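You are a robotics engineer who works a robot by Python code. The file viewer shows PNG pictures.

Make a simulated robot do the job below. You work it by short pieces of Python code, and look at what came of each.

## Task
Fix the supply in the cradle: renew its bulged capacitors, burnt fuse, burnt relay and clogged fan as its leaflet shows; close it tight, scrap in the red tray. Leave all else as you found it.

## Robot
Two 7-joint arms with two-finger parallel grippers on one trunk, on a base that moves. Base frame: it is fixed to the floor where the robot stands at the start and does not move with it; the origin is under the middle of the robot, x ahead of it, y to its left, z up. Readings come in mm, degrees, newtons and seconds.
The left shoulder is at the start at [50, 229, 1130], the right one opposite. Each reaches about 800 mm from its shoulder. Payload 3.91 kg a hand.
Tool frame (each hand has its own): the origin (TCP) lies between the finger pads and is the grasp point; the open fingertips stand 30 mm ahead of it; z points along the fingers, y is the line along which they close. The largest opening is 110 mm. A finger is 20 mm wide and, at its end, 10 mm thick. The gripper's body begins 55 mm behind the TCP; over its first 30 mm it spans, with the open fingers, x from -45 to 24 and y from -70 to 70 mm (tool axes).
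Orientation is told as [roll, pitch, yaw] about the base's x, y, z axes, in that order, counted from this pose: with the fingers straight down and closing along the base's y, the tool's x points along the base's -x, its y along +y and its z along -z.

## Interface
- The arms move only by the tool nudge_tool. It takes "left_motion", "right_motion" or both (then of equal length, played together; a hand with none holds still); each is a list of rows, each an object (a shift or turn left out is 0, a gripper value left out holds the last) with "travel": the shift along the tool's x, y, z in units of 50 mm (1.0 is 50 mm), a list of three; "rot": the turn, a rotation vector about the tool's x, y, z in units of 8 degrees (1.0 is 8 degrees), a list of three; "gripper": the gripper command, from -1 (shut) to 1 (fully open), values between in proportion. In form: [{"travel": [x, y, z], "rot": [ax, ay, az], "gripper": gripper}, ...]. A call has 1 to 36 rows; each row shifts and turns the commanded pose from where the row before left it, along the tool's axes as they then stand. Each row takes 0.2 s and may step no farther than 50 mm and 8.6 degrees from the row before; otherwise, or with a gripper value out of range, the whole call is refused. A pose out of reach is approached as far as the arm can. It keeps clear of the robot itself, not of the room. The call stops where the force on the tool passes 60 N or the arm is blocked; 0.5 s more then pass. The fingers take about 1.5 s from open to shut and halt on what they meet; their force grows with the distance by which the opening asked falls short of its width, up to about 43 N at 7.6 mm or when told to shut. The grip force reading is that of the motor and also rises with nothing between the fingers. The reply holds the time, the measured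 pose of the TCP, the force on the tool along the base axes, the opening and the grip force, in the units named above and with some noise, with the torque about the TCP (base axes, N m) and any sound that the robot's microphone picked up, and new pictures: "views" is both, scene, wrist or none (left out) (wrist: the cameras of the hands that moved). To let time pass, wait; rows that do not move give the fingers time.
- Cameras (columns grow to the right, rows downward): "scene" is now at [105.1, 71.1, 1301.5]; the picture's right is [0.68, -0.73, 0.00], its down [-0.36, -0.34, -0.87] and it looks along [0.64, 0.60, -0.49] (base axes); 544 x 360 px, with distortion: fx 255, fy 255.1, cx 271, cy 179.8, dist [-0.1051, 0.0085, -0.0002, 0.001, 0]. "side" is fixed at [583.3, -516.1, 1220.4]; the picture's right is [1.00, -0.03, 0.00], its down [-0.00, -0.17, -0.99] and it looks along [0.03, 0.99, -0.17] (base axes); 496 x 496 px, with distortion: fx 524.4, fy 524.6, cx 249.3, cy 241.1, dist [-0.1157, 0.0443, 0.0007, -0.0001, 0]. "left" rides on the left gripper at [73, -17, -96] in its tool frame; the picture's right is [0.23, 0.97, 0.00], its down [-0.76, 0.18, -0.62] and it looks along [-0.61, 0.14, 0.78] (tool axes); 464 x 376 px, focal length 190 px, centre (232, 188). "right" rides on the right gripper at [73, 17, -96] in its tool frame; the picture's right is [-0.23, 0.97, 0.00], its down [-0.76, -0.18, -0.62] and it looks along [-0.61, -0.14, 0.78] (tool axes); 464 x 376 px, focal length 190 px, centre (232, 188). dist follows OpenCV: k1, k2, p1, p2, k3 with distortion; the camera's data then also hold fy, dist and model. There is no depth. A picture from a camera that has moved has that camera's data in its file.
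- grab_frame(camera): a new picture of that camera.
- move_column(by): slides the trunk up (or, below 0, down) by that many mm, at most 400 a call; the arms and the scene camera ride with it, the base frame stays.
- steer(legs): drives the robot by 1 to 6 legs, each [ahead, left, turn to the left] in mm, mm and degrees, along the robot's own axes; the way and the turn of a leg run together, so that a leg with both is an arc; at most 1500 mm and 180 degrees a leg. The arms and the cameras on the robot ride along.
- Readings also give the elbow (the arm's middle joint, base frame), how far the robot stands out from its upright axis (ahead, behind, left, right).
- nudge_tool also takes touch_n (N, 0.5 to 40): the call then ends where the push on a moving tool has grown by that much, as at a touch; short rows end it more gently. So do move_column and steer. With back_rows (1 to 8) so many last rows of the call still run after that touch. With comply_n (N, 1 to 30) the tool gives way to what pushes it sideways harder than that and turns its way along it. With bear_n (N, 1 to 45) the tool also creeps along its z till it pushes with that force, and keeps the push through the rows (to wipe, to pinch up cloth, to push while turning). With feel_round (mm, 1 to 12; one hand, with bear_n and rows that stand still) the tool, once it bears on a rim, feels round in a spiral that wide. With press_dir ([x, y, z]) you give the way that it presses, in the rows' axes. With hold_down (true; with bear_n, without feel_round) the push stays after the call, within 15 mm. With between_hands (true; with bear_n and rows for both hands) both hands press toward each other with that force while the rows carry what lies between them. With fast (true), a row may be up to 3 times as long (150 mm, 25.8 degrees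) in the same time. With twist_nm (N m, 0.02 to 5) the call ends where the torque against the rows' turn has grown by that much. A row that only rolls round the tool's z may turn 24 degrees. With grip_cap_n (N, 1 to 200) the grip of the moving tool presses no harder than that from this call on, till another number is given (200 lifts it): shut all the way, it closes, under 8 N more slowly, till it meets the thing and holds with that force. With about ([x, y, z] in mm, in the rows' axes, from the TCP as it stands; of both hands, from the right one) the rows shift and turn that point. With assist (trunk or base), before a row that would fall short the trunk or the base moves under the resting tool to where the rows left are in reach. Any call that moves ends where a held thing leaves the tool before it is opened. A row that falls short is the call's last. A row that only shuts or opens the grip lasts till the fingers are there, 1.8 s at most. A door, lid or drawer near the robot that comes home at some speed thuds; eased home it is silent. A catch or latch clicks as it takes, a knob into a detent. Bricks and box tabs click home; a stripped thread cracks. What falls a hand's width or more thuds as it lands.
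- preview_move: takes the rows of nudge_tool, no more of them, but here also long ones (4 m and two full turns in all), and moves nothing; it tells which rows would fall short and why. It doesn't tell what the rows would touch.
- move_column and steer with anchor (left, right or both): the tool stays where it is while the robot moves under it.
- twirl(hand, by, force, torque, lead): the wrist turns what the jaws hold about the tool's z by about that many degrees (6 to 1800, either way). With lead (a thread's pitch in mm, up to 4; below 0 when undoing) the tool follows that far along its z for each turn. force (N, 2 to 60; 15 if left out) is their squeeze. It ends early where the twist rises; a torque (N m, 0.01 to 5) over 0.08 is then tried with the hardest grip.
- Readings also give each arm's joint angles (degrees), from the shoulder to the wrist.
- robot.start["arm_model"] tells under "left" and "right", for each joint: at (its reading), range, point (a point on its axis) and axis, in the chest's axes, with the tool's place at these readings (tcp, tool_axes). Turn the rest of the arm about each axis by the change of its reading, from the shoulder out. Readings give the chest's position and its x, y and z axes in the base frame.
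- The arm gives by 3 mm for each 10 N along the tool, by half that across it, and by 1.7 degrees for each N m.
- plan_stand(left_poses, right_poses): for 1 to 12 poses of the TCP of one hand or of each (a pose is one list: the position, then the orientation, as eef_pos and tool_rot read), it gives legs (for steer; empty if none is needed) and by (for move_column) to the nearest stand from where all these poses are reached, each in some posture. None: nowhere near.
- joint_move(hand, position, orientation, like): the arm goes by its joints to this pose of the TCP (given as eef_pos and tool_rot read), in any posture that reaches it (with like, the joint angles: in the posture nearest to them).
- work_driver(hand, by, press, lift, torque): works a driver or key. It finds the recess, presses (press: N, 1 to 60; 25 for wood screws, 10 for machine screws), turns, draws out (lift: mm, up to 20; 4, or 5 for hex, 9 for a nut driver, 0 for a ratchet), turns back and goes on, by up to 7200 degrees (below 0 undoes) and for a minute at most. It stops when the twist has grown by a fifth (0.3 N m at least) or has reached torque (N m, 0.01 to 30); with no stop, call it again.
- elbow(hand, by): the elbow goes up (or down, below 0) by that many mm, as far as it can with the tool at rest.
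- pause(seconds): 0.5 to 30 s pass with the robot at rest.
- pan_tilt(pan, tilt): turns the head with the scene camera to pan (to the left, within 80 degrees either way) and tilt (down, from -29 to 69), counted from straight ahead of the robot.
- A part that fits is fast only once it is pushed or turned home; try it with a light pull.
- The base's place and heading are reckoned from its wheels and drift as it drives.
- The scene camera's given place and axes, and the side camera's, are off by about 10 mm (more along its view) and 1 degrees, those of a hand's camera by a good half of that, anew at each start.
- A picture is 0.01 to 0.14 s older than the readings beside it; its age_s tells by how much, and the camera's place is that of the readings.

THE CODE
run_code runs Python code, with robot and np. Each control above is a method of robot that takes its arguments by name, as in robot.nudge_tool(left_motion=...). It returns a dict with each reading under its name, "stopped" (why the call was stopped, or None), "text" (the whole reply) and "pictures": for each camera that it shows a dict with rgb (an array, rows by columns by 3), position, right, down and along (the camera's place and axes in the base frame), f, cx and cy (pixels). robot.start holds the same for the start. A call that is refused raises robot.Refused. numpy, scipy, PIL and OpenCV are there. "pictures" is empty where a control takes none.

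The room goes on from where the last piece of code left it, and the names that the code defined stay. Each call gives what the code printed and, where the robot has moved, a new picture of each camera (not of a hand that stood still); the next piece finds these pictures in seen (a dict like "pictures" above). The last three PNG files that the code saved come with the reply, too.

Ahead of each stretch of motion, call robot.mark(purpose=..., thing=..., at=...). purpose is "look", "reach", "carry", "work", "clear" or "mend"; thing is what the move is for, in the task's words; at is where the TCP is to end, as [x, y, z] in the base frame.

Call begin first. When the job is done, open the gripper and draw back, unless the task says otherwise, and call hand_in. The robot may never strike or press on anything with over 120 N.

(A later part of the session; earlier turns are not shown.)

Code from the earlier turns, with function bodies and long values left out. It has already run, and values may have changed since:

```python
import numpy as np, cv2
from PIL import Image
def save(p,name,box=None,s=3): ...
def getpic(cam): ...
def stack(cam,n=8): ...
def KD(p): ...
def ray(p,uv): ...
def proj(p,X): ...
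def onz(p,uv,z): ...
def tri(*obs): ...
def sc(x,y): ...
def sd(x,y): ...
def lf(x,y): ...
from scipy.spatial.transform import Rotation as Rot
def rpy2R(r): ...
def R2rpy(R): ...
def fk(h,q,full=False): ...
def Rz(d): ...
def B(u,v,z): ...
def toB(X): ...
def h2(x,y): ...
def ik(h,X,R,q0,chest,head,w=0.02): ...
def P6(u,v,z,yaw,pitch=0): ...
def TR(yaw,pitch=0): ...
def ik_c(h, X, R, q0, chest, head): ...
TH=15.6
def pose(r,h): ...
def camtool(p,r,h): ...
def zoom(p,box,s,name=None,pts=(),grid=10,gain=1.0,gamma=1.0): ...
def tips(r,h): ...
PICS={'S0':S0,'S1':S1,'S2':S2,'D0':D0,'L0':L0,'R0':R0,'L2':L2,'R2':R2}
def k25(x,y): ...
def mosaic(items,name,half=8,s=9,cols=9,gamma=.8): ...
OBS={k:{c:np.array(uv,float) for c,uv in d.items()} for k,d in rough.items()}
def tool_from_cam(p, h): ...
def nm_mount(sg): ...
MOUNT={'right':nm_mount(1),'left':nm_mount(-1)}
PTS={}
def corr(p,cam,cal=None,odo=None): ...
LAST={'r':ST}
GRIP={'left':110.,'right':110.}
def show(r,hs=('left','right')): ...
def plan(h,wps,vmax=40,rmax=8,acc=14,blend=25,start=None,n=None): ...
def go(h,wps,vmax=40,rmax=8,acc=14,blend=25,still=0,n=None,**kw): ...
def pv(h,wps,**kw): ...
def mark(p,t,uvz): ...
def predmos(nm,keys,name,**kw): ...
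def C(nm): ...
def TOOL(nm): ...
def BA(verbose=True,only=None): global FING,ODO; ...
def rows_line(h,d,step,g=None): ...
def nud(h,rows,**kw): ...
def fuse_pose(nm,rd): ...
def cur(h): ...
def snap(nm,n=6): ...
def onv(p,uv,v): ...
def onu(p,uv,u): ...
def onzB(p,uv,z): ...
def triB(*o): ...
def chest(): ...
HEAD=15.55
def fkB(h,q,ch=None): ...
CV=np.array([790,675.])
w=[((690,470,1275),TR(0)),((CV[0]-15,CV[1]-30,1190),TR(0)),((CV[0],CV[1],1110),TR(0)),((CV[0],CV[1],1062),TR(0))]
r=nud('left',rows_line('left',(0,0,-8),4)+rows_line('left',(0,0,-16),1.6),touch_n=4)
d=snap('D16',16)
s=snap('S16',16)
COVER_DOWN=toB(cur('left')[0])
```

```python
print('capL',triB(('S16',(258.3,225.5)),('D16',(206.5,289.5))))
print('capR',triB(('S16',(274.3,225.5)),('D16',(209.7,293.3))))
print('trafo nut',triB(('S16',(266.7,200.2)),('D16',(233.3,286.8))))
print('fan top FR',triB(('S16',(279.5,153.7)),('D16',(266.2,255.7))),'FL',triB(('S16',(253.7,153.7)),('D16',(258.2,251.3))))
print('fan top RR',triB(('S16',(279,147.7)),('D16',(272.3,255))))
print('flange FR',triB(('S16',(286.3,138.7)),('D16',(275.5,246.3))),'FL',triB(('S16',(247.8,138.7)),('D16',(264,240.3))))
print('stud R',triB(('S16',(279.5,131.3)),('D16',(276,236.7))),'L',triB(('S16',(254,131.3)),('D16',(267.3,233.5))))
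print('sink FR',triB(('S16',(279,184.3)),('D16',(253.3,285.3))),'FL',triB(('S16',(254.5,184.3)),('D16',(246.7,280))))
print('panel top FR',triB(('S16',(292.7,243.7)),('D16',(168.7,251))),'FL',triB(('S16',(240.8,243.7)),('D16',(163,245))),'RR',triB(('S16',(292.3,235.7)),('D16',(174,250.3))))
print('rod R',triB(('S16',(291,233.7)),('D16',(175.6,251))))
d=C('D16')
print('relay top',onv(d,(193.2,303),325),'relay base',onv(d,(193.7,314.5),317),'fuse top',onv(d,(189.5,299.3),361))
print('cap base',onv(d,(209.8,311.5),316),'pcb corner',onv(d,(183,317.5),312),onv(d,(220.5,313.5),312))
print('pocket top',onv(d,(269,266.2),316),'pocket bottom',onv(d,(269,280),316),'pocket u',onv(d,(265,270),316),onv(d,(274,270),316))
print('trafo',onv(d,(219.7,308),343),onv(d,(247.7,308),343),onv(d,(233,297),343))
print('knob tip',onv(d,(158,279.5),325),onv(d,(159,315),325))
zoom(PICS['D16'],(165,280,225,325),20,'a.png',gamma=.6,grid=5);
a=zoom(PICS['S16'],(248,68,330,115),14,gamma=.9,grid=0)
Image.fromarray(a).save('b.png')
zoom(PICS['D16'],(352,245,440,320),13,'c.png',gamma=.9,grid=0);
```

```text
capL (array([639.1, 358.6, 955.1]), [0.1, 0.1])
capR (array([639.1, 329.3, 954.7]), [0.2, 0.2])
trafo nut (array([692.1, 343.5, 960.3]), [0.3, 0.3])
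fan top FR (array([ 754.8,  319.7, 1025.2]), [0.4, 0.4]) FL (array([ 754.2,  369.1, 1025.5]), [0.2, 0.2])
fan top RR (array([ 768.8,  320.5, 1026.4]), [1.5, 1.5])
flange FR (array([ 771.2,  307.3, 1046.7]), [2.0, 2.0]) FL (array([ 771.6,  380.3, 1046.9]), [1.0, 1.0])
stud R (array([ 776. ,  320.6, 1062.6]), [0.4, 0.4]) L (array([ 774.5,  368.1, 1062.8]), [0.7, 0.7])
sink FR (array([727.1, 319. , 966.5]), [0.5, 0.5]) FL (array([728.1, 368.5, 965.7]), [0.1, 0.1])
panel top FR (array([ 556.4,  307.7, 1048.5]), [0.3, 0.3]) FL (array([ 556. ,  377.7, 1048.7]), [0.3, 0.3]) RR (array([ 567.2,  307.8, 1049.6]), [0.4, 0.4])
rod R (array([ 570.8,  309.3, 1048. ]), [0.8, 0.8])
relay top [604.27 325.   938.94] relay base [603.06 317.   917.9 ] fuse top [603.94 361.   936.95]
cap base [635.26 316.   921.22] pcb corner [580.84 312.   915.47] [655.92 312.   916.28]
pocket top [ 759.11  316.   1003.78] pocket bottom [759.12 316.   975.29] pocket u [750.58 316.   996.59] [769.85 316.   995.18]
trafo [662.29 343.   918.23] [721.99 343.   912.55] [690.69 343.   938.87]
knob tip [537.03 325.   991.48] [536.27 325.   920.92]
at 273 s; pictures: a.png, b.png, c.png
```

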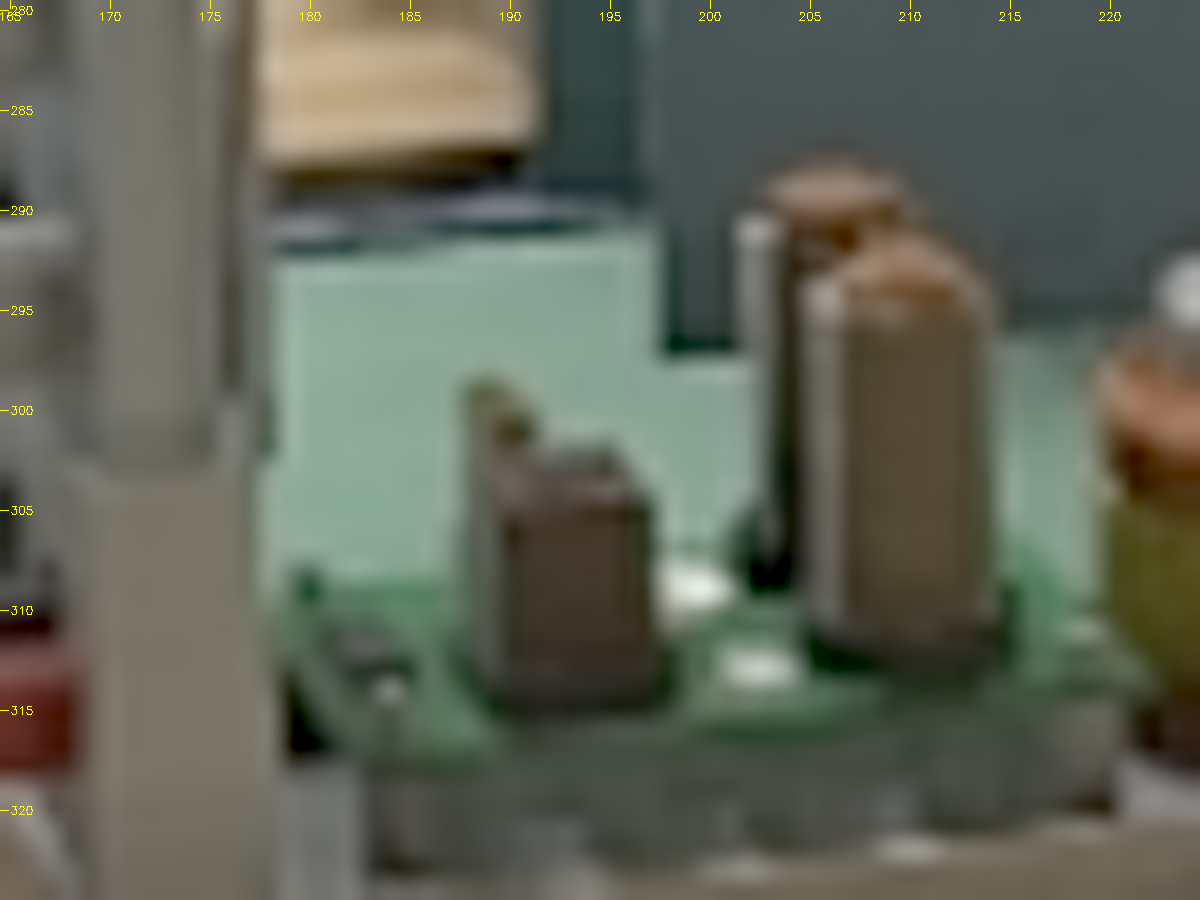

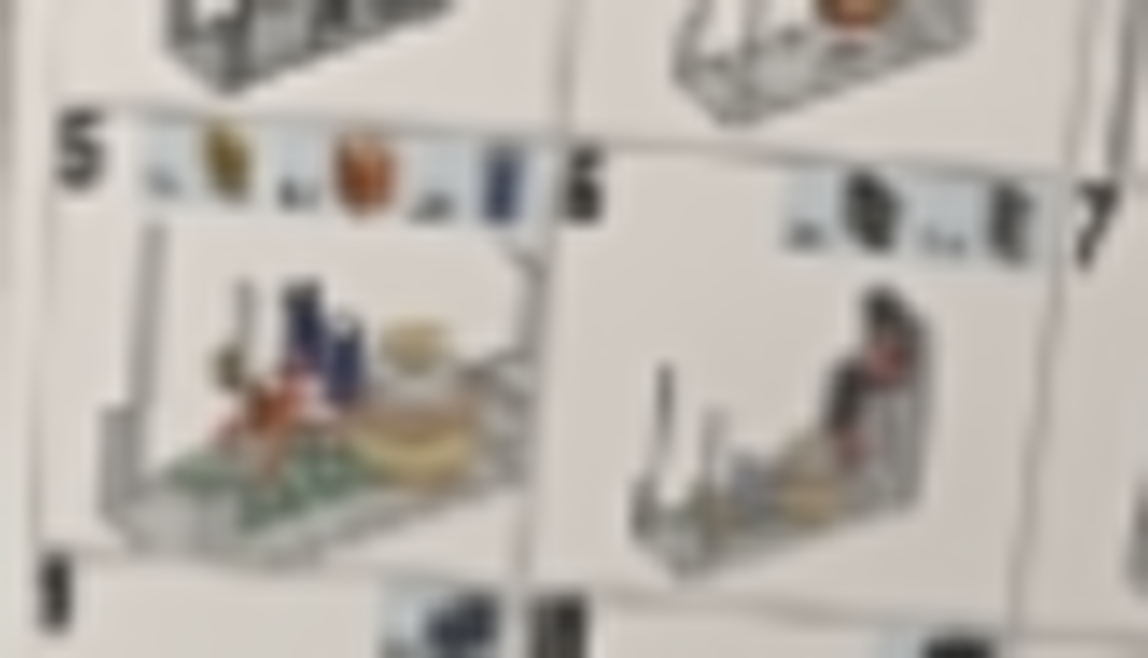

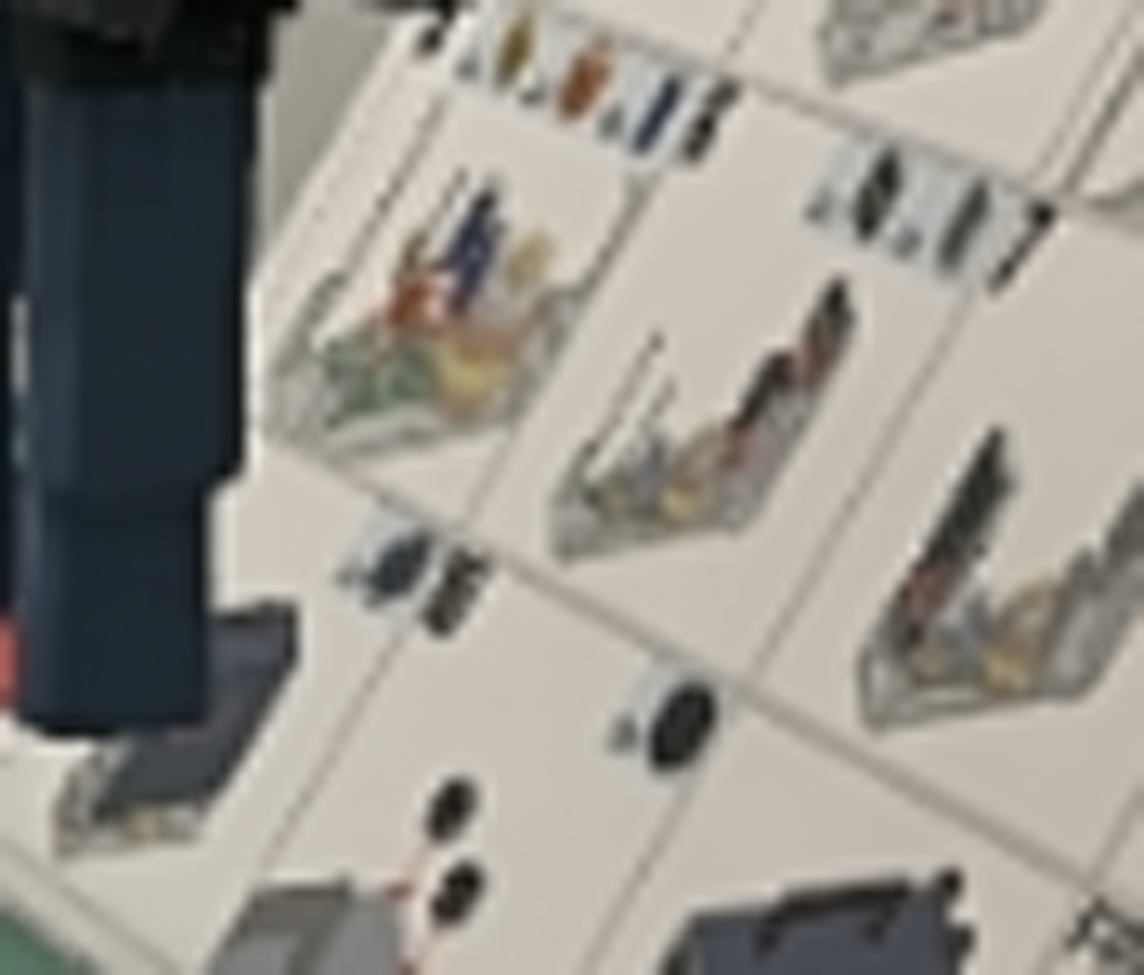

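```python
def gboxes(h,o):
    sg=1 if h=='right' else -1
    bx=[]
    I=np.eye(3)
    for s in(-1,1):
        bx.append(('tip',I,np.array([0,s*(o/2+5.5),18.5]),np.array([10,5.2,11.5])))
        bx.append(('finger',I,np.array([0,s*(o/2+8.3),-19]),np.array([10.3,8,26])))
        bx.append(('carriage',I,np.array([0,s*(o/2+8),-50]),np.array([12,10,5])))
    bx.append(('body',I,np.array([-10.5,0,-70]),np.array([34.5,70,15])))
    bx.append(('upper',I,np.array([-7,0,-103]),np.array([38,68,18])))
    bx.append(('wrist',I,np.array([0,0,-175]),np.array([42,42,55])))
    M=MOUNT[h]
    bx.append(('camera',M[1],M[0]-M[1][:,2]*6,np.array([22,17,18])))
    Rb=Rz(13*sg);bx.append(('bracket',Rb,Rb@np.array([55,0,-122]),np.array([25,10,12])))
    return bx
EDG=[(a,b) for a in range(8) for b in range(a) if bin(a^b).count('1')==1]
SG=np.array([[(i>>k&1)*2-1 for k in range(3)] for i in range(8)])
def overlay(p,box,s,boxes,X=np.zeros(3),R=np.eye(3),gamma=.6,im=None,col=(255,0,0)):
    if im is None: im=zoom(p,box,s,gamma=gamma)
    for nm,Q,c,hs in boxes:
        V=X+(c+(SG*hs)@Q.T)@R.T
        uv=(proj(p,V)-box[:2]+.5)*s-.5
        for a,b in EDG: cv2.line(im,tuple(np.round(uv[a]).astype(int)),tuple(np.round(uv[b]).astype(int)),col,1)
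    return im
X,R=pose(LAST['r'],'right')
a=overlay(C('D16'),(280,115,400,315),5,gboxes('right',35),X,R);b=zoom(C('D16'),(280,115,400,315),5,gamma=.55)
Image.fromarray(np.hstack([a,b])).save('a.png')
X,R=TOOL('R8')
a=overlay(C('D8'),(235,95,315,230),7,gboxes('right',35),X,R);b=zoom(C('D8'),(235,95,315,230),7,gamma=.55)
Image.fromarray(np.hstack([a,b])).save('b.png')
X,R=TOOL('L12')
a=overlay(C('S12'),(180,0,360,100),7,gboxes('left',110),X,R)
Image.fromarray(a).save('c.png')
```

```text
at 273 s; pictures: a.png, b.png, c.png
```

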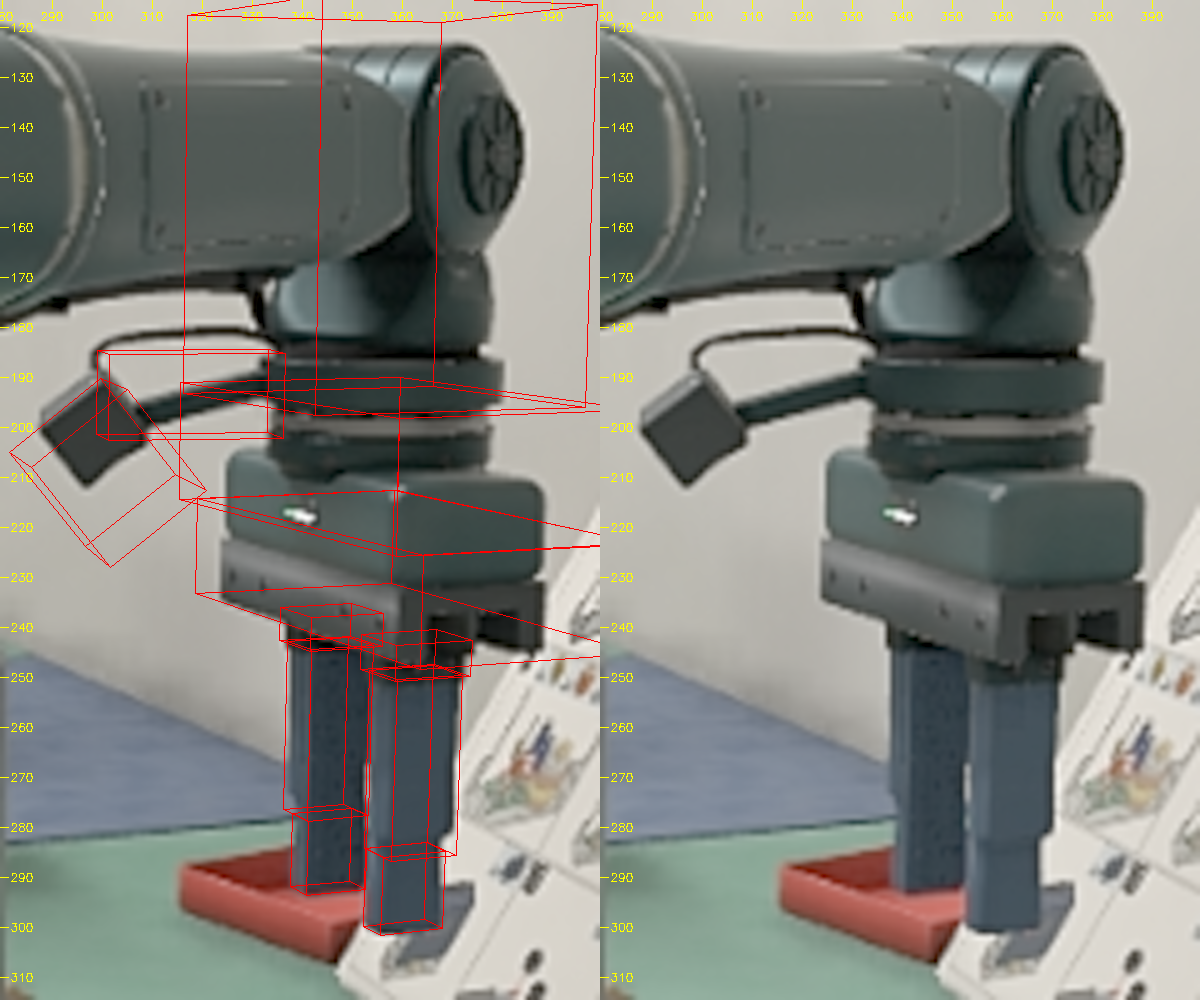

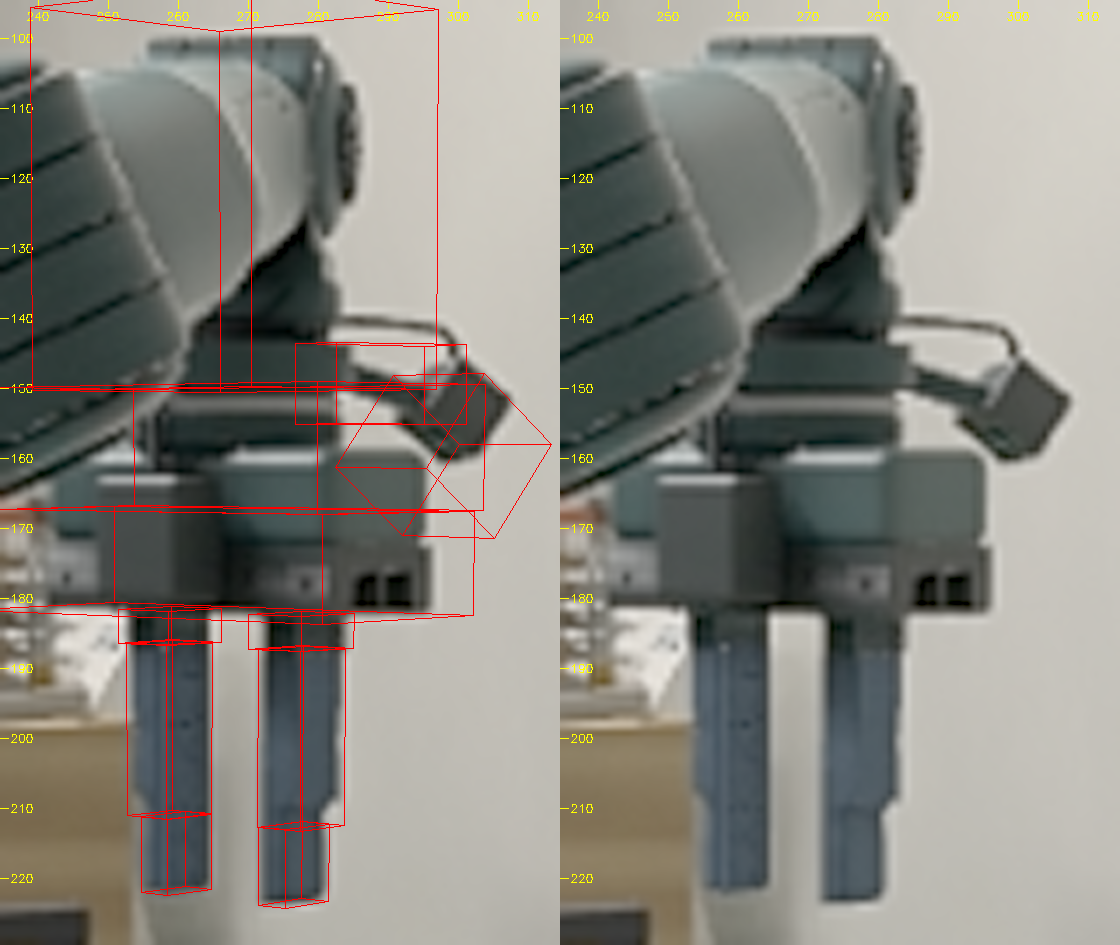

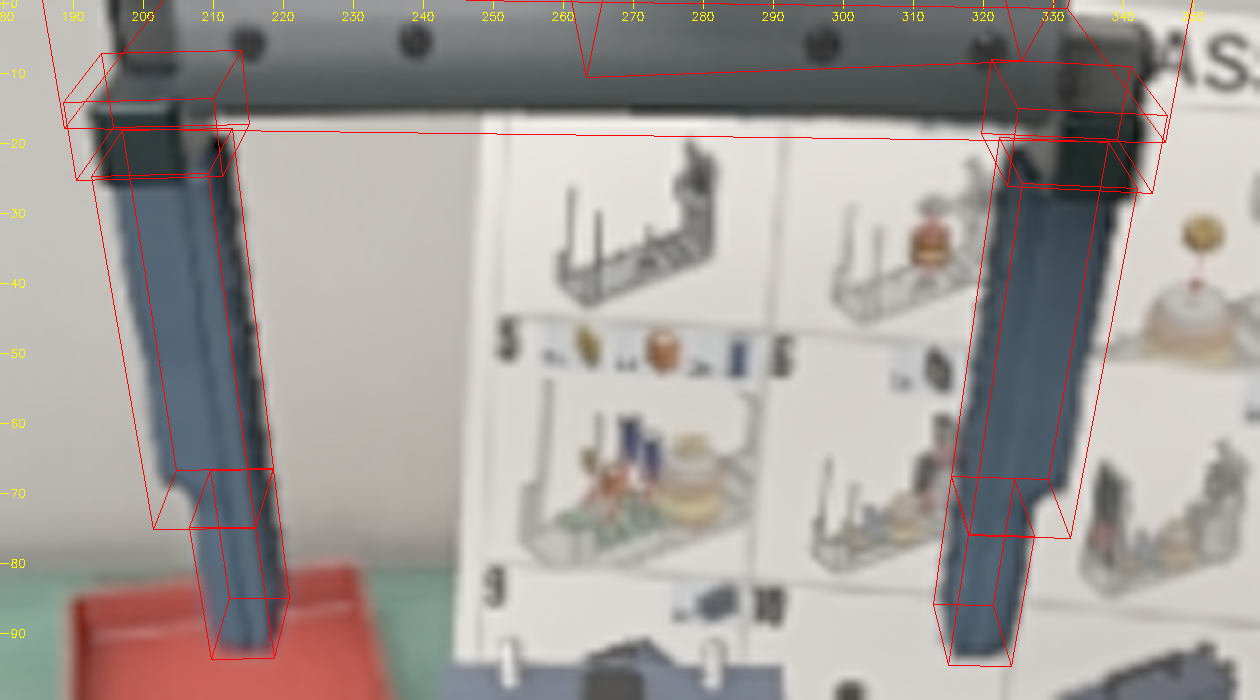

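```python
def gboxes(h,o):
    sg=1 if h=='right' else -1
    bx=[];I=np.eye(3)
    for s in(-1,1):
        bx.append(('tip',I,np.array([0,s*(o/2+5.3),16.5]),np.array([10,5,13.5])))
        bx.append(('finger',I,np.array([0,s*(o/2+7.8),-26]),np.array([10.3,7.5,29])))
    bx.append(('body',I,np.array([0,0,-77]),np.array([23,64,23])))
    bx.append(('motor',I,np.array([-32,0,-76]),np.array([13,28,21])))
    bx.append(('wrist',I,np.array([0,0,-160]),np.array([31,31,62])))
    M=MOUNT[h]
    bx.append(('camera',M[1],M[0]-M[1][:,2]*12,np.array([15,16,20])))
    Rb=Rz(13*sg);bx.append(('bracket',Rb,Rb@np.array([52,0,-118]),np.array([22,8,10])))
    return bx
def gpoints(h,o,step=3.):
    P=[];N=[]
    for nm,Q,c,hs in gboxes(h,o):
        ax=[np.linspace(-a,a,max(2,int(2*a/step)+1)) for a in hs]
        G=np.stack(np.meshgrid(*ax,indexing='ij'),-1).reshape(-1,3)
        G=G[(np.abs(np.abs(G)-hs)<1e-6).any(1)]
        P.append(c+G@Q.T);N+=[nm]*len(G)
    return np.vstack(P),np.array(N)
ENV={'panel':('b',556,567.5,307.5,378,900,1049),'rodR':('b',567,573,306.5,311.5,900,1049),'rodL':('b',567,573,375,380.5,900,1049),'lowfront':('b',552,576,303,384,895,950),'knobs':('b',535,556,312,374,910,1000),
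 'pcb':('b',578,658,311,376,900,917),'chassis':('b',552,784,303,384,885,903),'cradle':('b',535,802,288,398,858,895),
 'capL':('c',639,358.8,9.5,916,956),'capR':('c',639,329.2,9.5,916,956),'relay':('b',597,613,317,338,916,939),'fuse':('b',601,607.5,350,371,916,938),
 'trafo':('c',692,343.5,30.5,900,941),'washer':('c',692,343.5,22,900,949),'tnut':('c',692,343.5,13.5,900,961),'sink':('b',727,750,318,369.5,900,967),
 'fan':('b',754,769.5,319.3,369.5,977,1026),'pocket':('b',750.5,780,315,373.5,974,1004),'rear':('b',779,784,305,382,895,1047),'flange':('b',771,784,306,381,1042,1048),'studR':('c',776,320,3,1047,1063),'studL':('c',776,368,3,1047,1063),
 'table':('b',535,1250,-1000,1500,800,858.5),'board':('b',559,845,-42,234,858,872.4),'stand':('b',782,835,450,548,858,890),'cover':('b',676,900,633,717,858,1010),'handle':('b',731,840,667,683,1010,1047),
 'ncap1':('c',693.8,88.4,9.5,872,900),'ncap2':('c',694.4,43.5,9.5,872,900),'nfan':('b',741,758,73,124,872,912),'nrelay':('b',589,606,165,185,872,895),'nfuse':('b',691,698,-13,8,872,887),
 'nut1':('c',800.6,34.8,12.5,872,886),'nut2':('c',800.4,-14.7,12.5,872,886),'rails':('b',766,818,154,216,872,882)}
# tray and leaflet as turned boxes
tc=np.array([972,551.]);te=np.array([996,428.6])-tc;tf=np.array([1127,587.5])-tc
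ta=np.degrees(np.arctan2(tf[1],tf[0]));TQ=Rz(ta);TC=np.r_[tc+te/2+tf/2,0];TW=np.linalg.norm(te)/2;TL=np.linalg.norm(tf)/2
for nm,c,hs in[('trayN',(-TL+2,0),(2,TW)),('trayF',(TL-2,0),(2,TW)),('trayL',(0,TW-2),(TL,2)),('trayR',(0,-TW+2),(TL,2))]:
    ENV[nm]=('o',TQ,TC+TQ@[c[0],c[1],870],np.array([hs[0],hs[1],12.5]))
ENV['trayB']=('o',TQ,TC+[0,0,860],np.array([TL,TW,2]))
a,b,c=[toB(PTS[k]) for k in('lfBL','lfBR','lfTR')]
e1=(a-b)/np.linalg.norm(a-b);e2=c-b;e2-=e1*(e1@e2);hl=np.linalg.norm(e2);e2/=hl
ENV['leaflet']=('o',np.stack([e1,e2,np.cross(e1,e2)],1),(a+b)/2+e2*hl/2,np.array([np.linalg.norm(a-b)/2,hl/2,3]))
def sdf(e,P):
    if e[0]=='b':
        lo=np.array(e[1::2]);hi=np.array(e[2::2]);d=np.abs(P-(lo+hi)/2)-(hi-lo)/2
    elif e[0]=='o': d=np.abs((P-e[2])@e[1])-e[3]
    else: d=np.stack([np.hypot(P[:,0]-e[1],P[:,1]-e[2])-e[3],np.abs(P[:,2]-(e[4]+e[5])/2)-(e[5]-e[4])/2],1)
    return np.linalg.norm(np.maximum(d,0),axis=1)+np.minimum(d.max(1),0)
GONE=set()
def clear(h,uvz,R,o,skip=(),lim=14,pr=True,extra=None):
    P,N=gpoints(h,o)
    if extra is not None: P=np.vstack([P,extra]);N=np.r_[N,['held']*len(extra)]
    P=np.array(uvz)+P@(Rz(-TH)@R).T;out={}
    for k,e in ENV.items():
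        if k in skip or k in GONE: continue
        d=sdf(e,P);i=d.argmin()
        if d[i]<lim: out[k]=(round(float(d[i]),1),str(N[i]))
    if pr: print(dict(sorted(out.items(),key=lambda x:x[1])))
    return out
def tcp_for(pt,R,zt):
    """TCP (bench axes) so that the point pt lies on the tool axis zt ahead of the TCP"""
    return np.array(pt,float)-(Rz(-TH)@R)[:,2]*zt
def qfor(h,uvz,R,q0=None):
    q,e,er=ik_c(h,B(*uvz),R,np.array(LAST['r'][h+'_joint angles'] if q0 is None else q0,float),chest(),HEAD)
    return q.round(0),round(e,1),fkB(h,q)[2][3].round(0)
for yaw,pit in[(-90,0),(-105,-10),(-110,-15),(-110,-20),(-115,-20)]:
    R=TR(yaw,pit);X=tcp_for((639,358.8,934),R,30);print(yaw,pit,X.round(1),qfor('left',X,R,[90,20,-100,110,90,-80,-10]));clear('left',X,R,26,skip=['capL'])
GONE={'capL'}
for yaw,pit in[(-180,0),(-150,0),(-110,-20)]:
    R=TR(yaw,pit);X=tcp_for((639,329.2,934),R,30);print(yaw,pit,X.round(1),qfor('left',X,R,[90,20,-100,110,90,-80,-70]));clear('left',X,R,26,skip=['capR'])
GONE=set()
```

```text
-90 0 [639.  358.8 964. ] (array([  89.,   19., -102.,  112.,   85.,  -79.,    4.]), np.float64(0.0), array([ 638.,  654., 1212.]))
{'trafo': (-0.3, 'tip'), 'rodL': (2.0, 'body'), 'panel': (7.5, 'body'), 'fuse': (8.2, 'tip'), 'washer': (8.2, 'tip'), 'relay': (11.1, 'tip'), 'tnut': (11.7, 'finger')}
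-105 -10 [640.3 363.8 963.5] (array([ 83.,  26., -95., 114.,  83., -75., -17.]), np.float64(0.0), array([ 622.,  694., 1181.]))
{'trafo': (1.4, 'tip'), 'rodL': (3.9, 'body'), 'fuse': (6.4, 'tip'), 'panel': (7.6, 'body'), 'washer': (9.9, 'tip'), 'capR': (10.1, 'tip'), 'tnut': (13.4, 'finger')}
-110 -15 [641.7 366.1 963. ] (array([ 79.,  29., -92., 114.,  85., -74., -26.]), np.float64(0.0), array([ 612.,  709., 1165.]))
{'trafo': (1.2, 'tip'), 'rodL': (5.7, 'body'), 'fuse': (6.3, 'tip'), 'capR': (8.9, 'tip'), 'washer': (9.7, 'tip'), 'panel': (11.4, 'body'), 'tnut': (13.2, 'finger')}
-110 -20 [642.5 368.4 962.2] (array([ 75.,  32., -88., 114.,  86., -72., -30.]), np.float64(0.0), array([ 601.,  723., 1149.]))
{'trafo': (1.2, 'tip'), 'fuse': (6.4, 'tip'), 'capR': (9.2, 'tip'), 'washer': (9.7, 'tip'), 'rodL': (10.8, 'body'), 'tnut': (13.3, 'finger'), 'pcb': (13.6, 'tip')}
-115 -20 [643.3 368.1 962.2] (array([ 76.,  32., -89., 112.,  88., -72., -36.]), np.float64(0.0), array([ 603.,  720., 1151.]))
{'trafo': (0.7, 'tip'), 'fuse': (6.4, 'tip'), 'capR': (7.9, 'tip'), 'washer': (9.2, 'tip'), 'tnut': (12.7, 'finger'), 'pcb': (13.6, 'tip')}
-180 0 [639.  329.2 964. ] (array([  89.,   13., -101.,  107.,   86.,  -79.,  -85.]), np.float64(0.0), array([ 644.,  624., 1212.]))
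{'trafo': (12.5, 'tip')}
-150 0 [639.  329.2 964. ] (array([  89.,   13., -101.,  107.,   86.,  -79.,  -55.]), np.float64(0.0), array([ 644.,  624., 1211.]))
{'relay': (8.1, 'tip'), 'fuse': (12.5, 'tip'), 'trafo': (12.6, 'tip')}
-110 -20 [642.5 338.8 962.2] (array([ 76.,  27., -89., 111.,  85., -72., -27.]), np.float64(0.0), array([ 614.,  696., 1149.]))
{'trafo': (-1.7, 'tip'), 'relay': (0.9, 'tip'), 'washer': (4.5, 'tip'), 'tnut': (6.2, 'finger'), 'fuse': (13.4, 'tip'), 'pcb': (13.6, 'tip'), 'rodL': (13.7, 'body'), 'panel': (13.8, 'body')}
at 273 s; pictures: none, as the robot has not moved
```

```python
def check(h,rows,skip=(),lim=15,extra=None,o0=None,sub=2):
    X,R=cur(h);o=LAST['r'][h+'_opening'] if o0 is None else o0;worst={}
    for i,row in enumerate(rows):
        t=np.array(row.get('travel',[0,0,0]))*50;w=np.radians(np.array(row.get('rot',[0,0,0]))*8)
        if 'gripper' in row and row['gripper']>-1: o=(row['gripper']+1)*55
        ns=max(1,int(np.linalg.norm(t)/12)+1)
        for s in np.arange(1,ns+1)/ns:
            Xs=X+R@t*s;Rs=R@Rot.from_rotvec(w*s).as_matrix()
            for k,v in clear(h,toB(Xs),Rs,o,skip,lim,False,extra).items():
                if k not in worst or v[0]<worst[k][0]: worst[k]=v+(i,)
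        X,R=Xs,Rs
    print('clearance',dict(sorted(worst.items(),key=lambda x:x[1])))
    return worst
def pv(h,wps,skip=(),extra=None,lim=15,**kw):
    rows,g=plan(h,wps,**kw);t=robot.preview_move(**{h+'_motion':rows})['text'];print(len(rows),'rows:',t)
    w=check(h,rows,skip,lim,extra)
    return 'every row is in reach' in t and all(v[0]>1 for v in w.values())
ENV['trafo']=('c',692,343.5,30.5,900,939)
RC=TR(-110,-20);GL=tcp_for((639,358.8,939),RC,30)
mark('clear','cover of the supply',(788,675,1100))
robot.nudge_tool(left_motion=[{'travel':[0,0,0.6/50],'gripper':26/55-1},{'gripper':26/55-1}]);GRIP['left']=26
c=COVER_DOWN
w=[((c[0],c[1],1105),TR(0)),((740,540,1110),TR(-45,-5)),((680,420,1050),TR(-100,-18)),(GL+[8,10,38],RC)]
if pv('left',w,skip=['handle'],vmax=36,acc=12,blend=20):
    mark('reach','left bulged capacitor',GL)
    go('left',w,vmax=36,acc=12,blend=20)
    p=snap('L17',10);d=snap('D17');s=snap('S17')
    save(p,'a.png',None,3)
    zoom(p,(150,90,330,230),7,'b.png',pts=proj(p,[B(639,358.8,955),B(639,329.2,955),B(605,328,939),B(604,360.5,938),B(692,343.5,960)]),gamma=.6)
```

```text
19 rows: every row is in reach
clearance {}
t=278.3
 left: uvz [ 650.9  377.5 1005.6] rpy [   0.1  -20.1 -110. ] F [-0.3 -0.4 -0.3] T [-0.01 -0.01 -0.02] open 25.9 grip 0.1 q [86, 34, -93, 114, 95, -69, -32]  chest z 1224.6 
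   ["left joints allow a turn about the tool's z of: [140.0, -240.0]"]
L17 fused [ 651.1  376.7 1005.7] [   0.2  -20.1 -110.1]
at 278 s; pictures: scene, left, side, a.png, b.png
```

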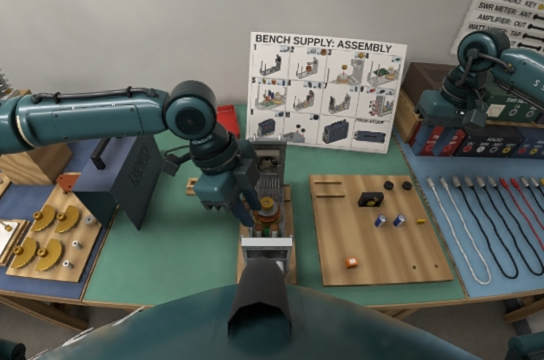

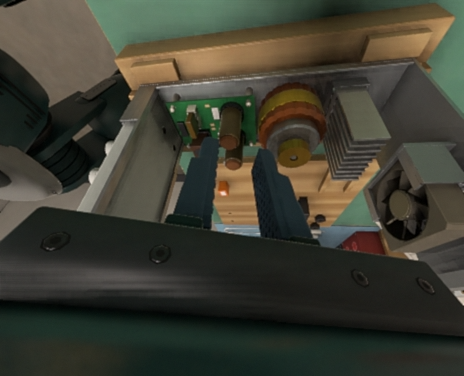

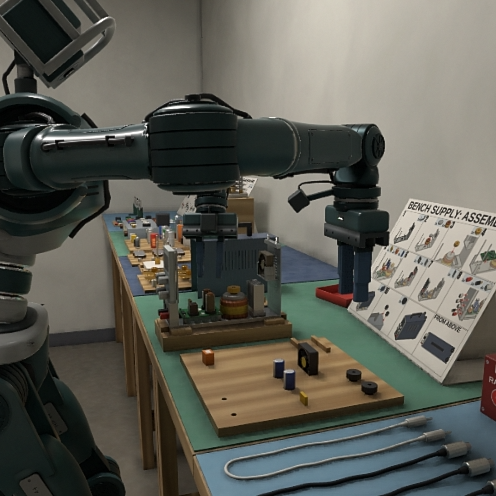

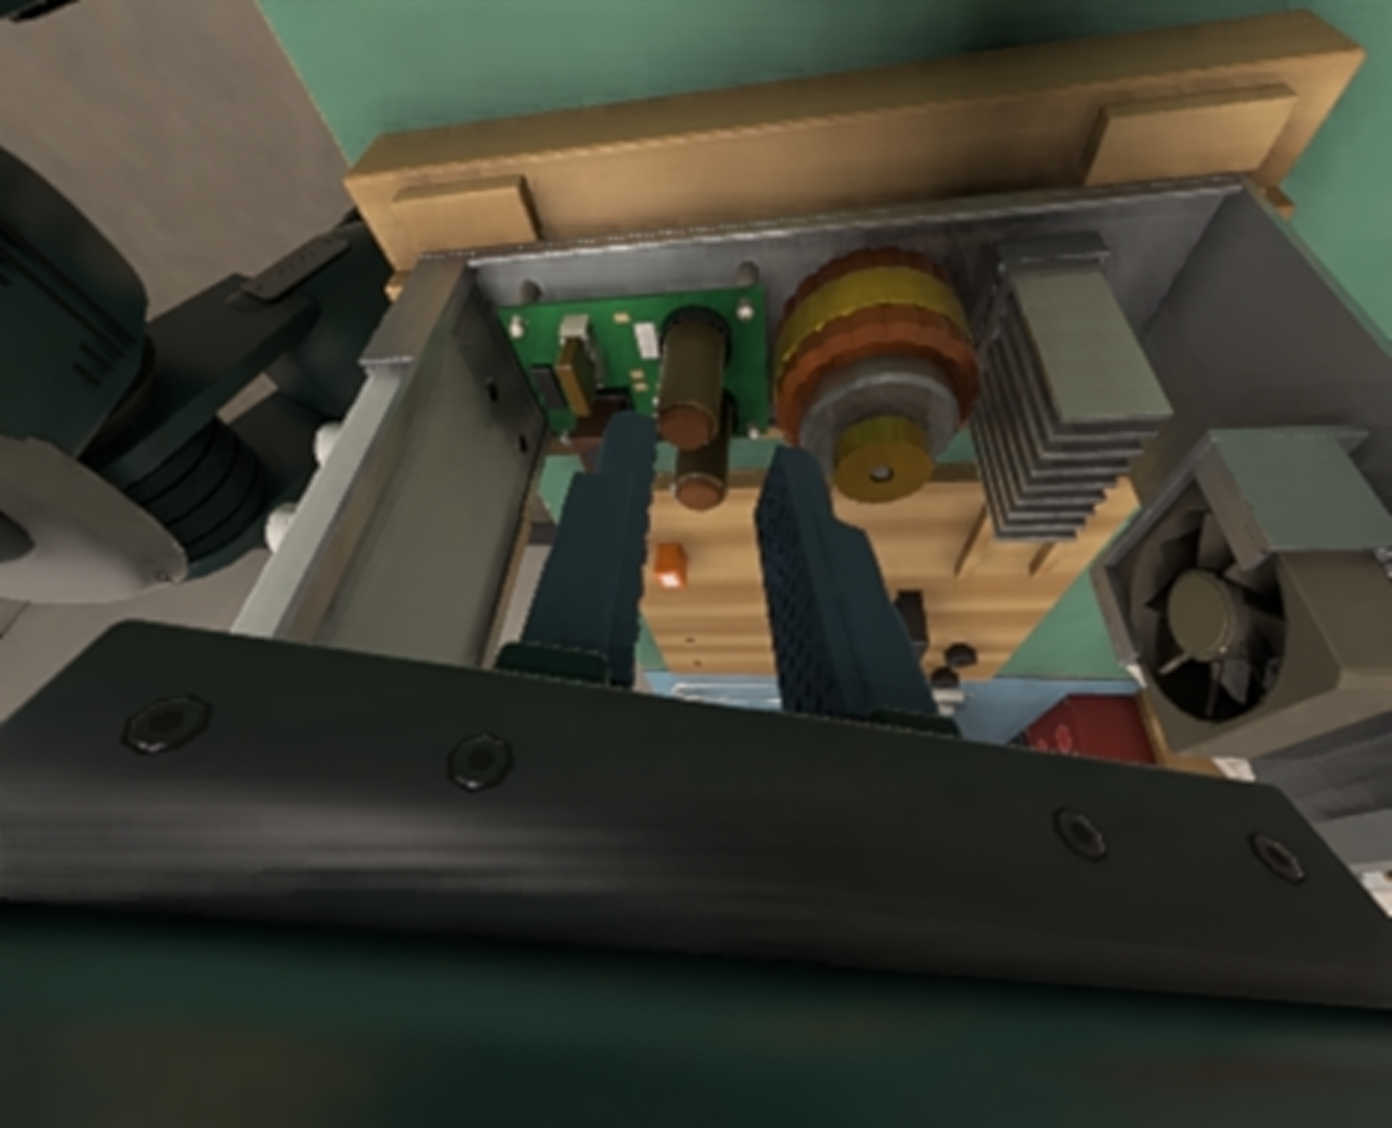

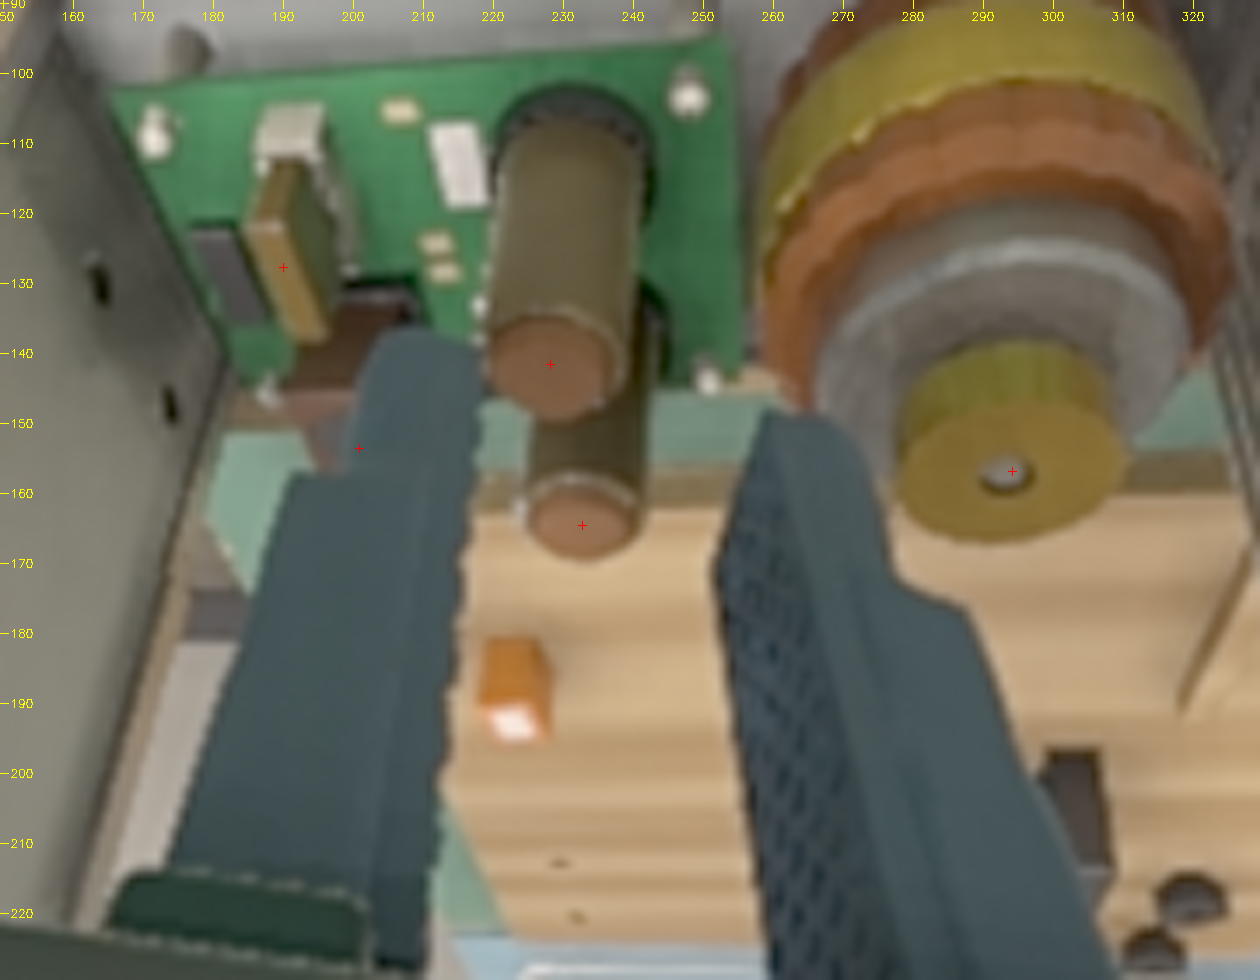

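```python
def add(k,**o):
    OBS.setdefault(k,{}).update({c:np.array(uv,float) for c,uv in o.items()})
add('oL',L17=(228.3,142.2),S16=(258.3,225.5),D16=(206.5,289.5))
add('oR',L17=(232.9,164.2),S16=(274.3,225.5),D16=(209.7,293.3))
add('tnut',L17=(293.3,157.2),S16=(266.7,200.2),D16=(233.3,286.8))
add('hole1',L17=(229.5,212.9));add('hole2',L17=(231.9,220.5));add('relay',L17=(222.7,192.6))
add('sinkFL',L17=(352.3,139.5),S16=(254.5,184.3),D16=(246.7,280))
add('sinkFR',L17=(331.5,179.7),S16=(279,184.3),D16=(253.3,285.3))
add('ofanFL',L17=(446.5,225.3),S16=(253.7,153.7),D16=(258.2,251.3))
add('ofanFR',L17=(391,250.5),S16=(279.5,153.7),D16=(266.2,255.7))
it=predmos('S16',['hole1','hole2','relay','bdNL','bdFR','bdFL','stNL','cap1'],'')+predmos('L12',['cap1','cap2','bdFL','stNL','stNR','cvRL','knob'],'')
pd={a:c for a,b,c in it}
mosaic(it,'a.png',half=8,s=11,cols=8,gamma=.7)
zoom(PICS['L17'],(310,110,464,270),7,'b.png',gamma=.6)
zoom(PICS['L17'],(160,90,265,175),13,'c.png',gamma=.55,grid=5);
```

```text
at 278 s; pictures: a.png, b.png, c.png
```

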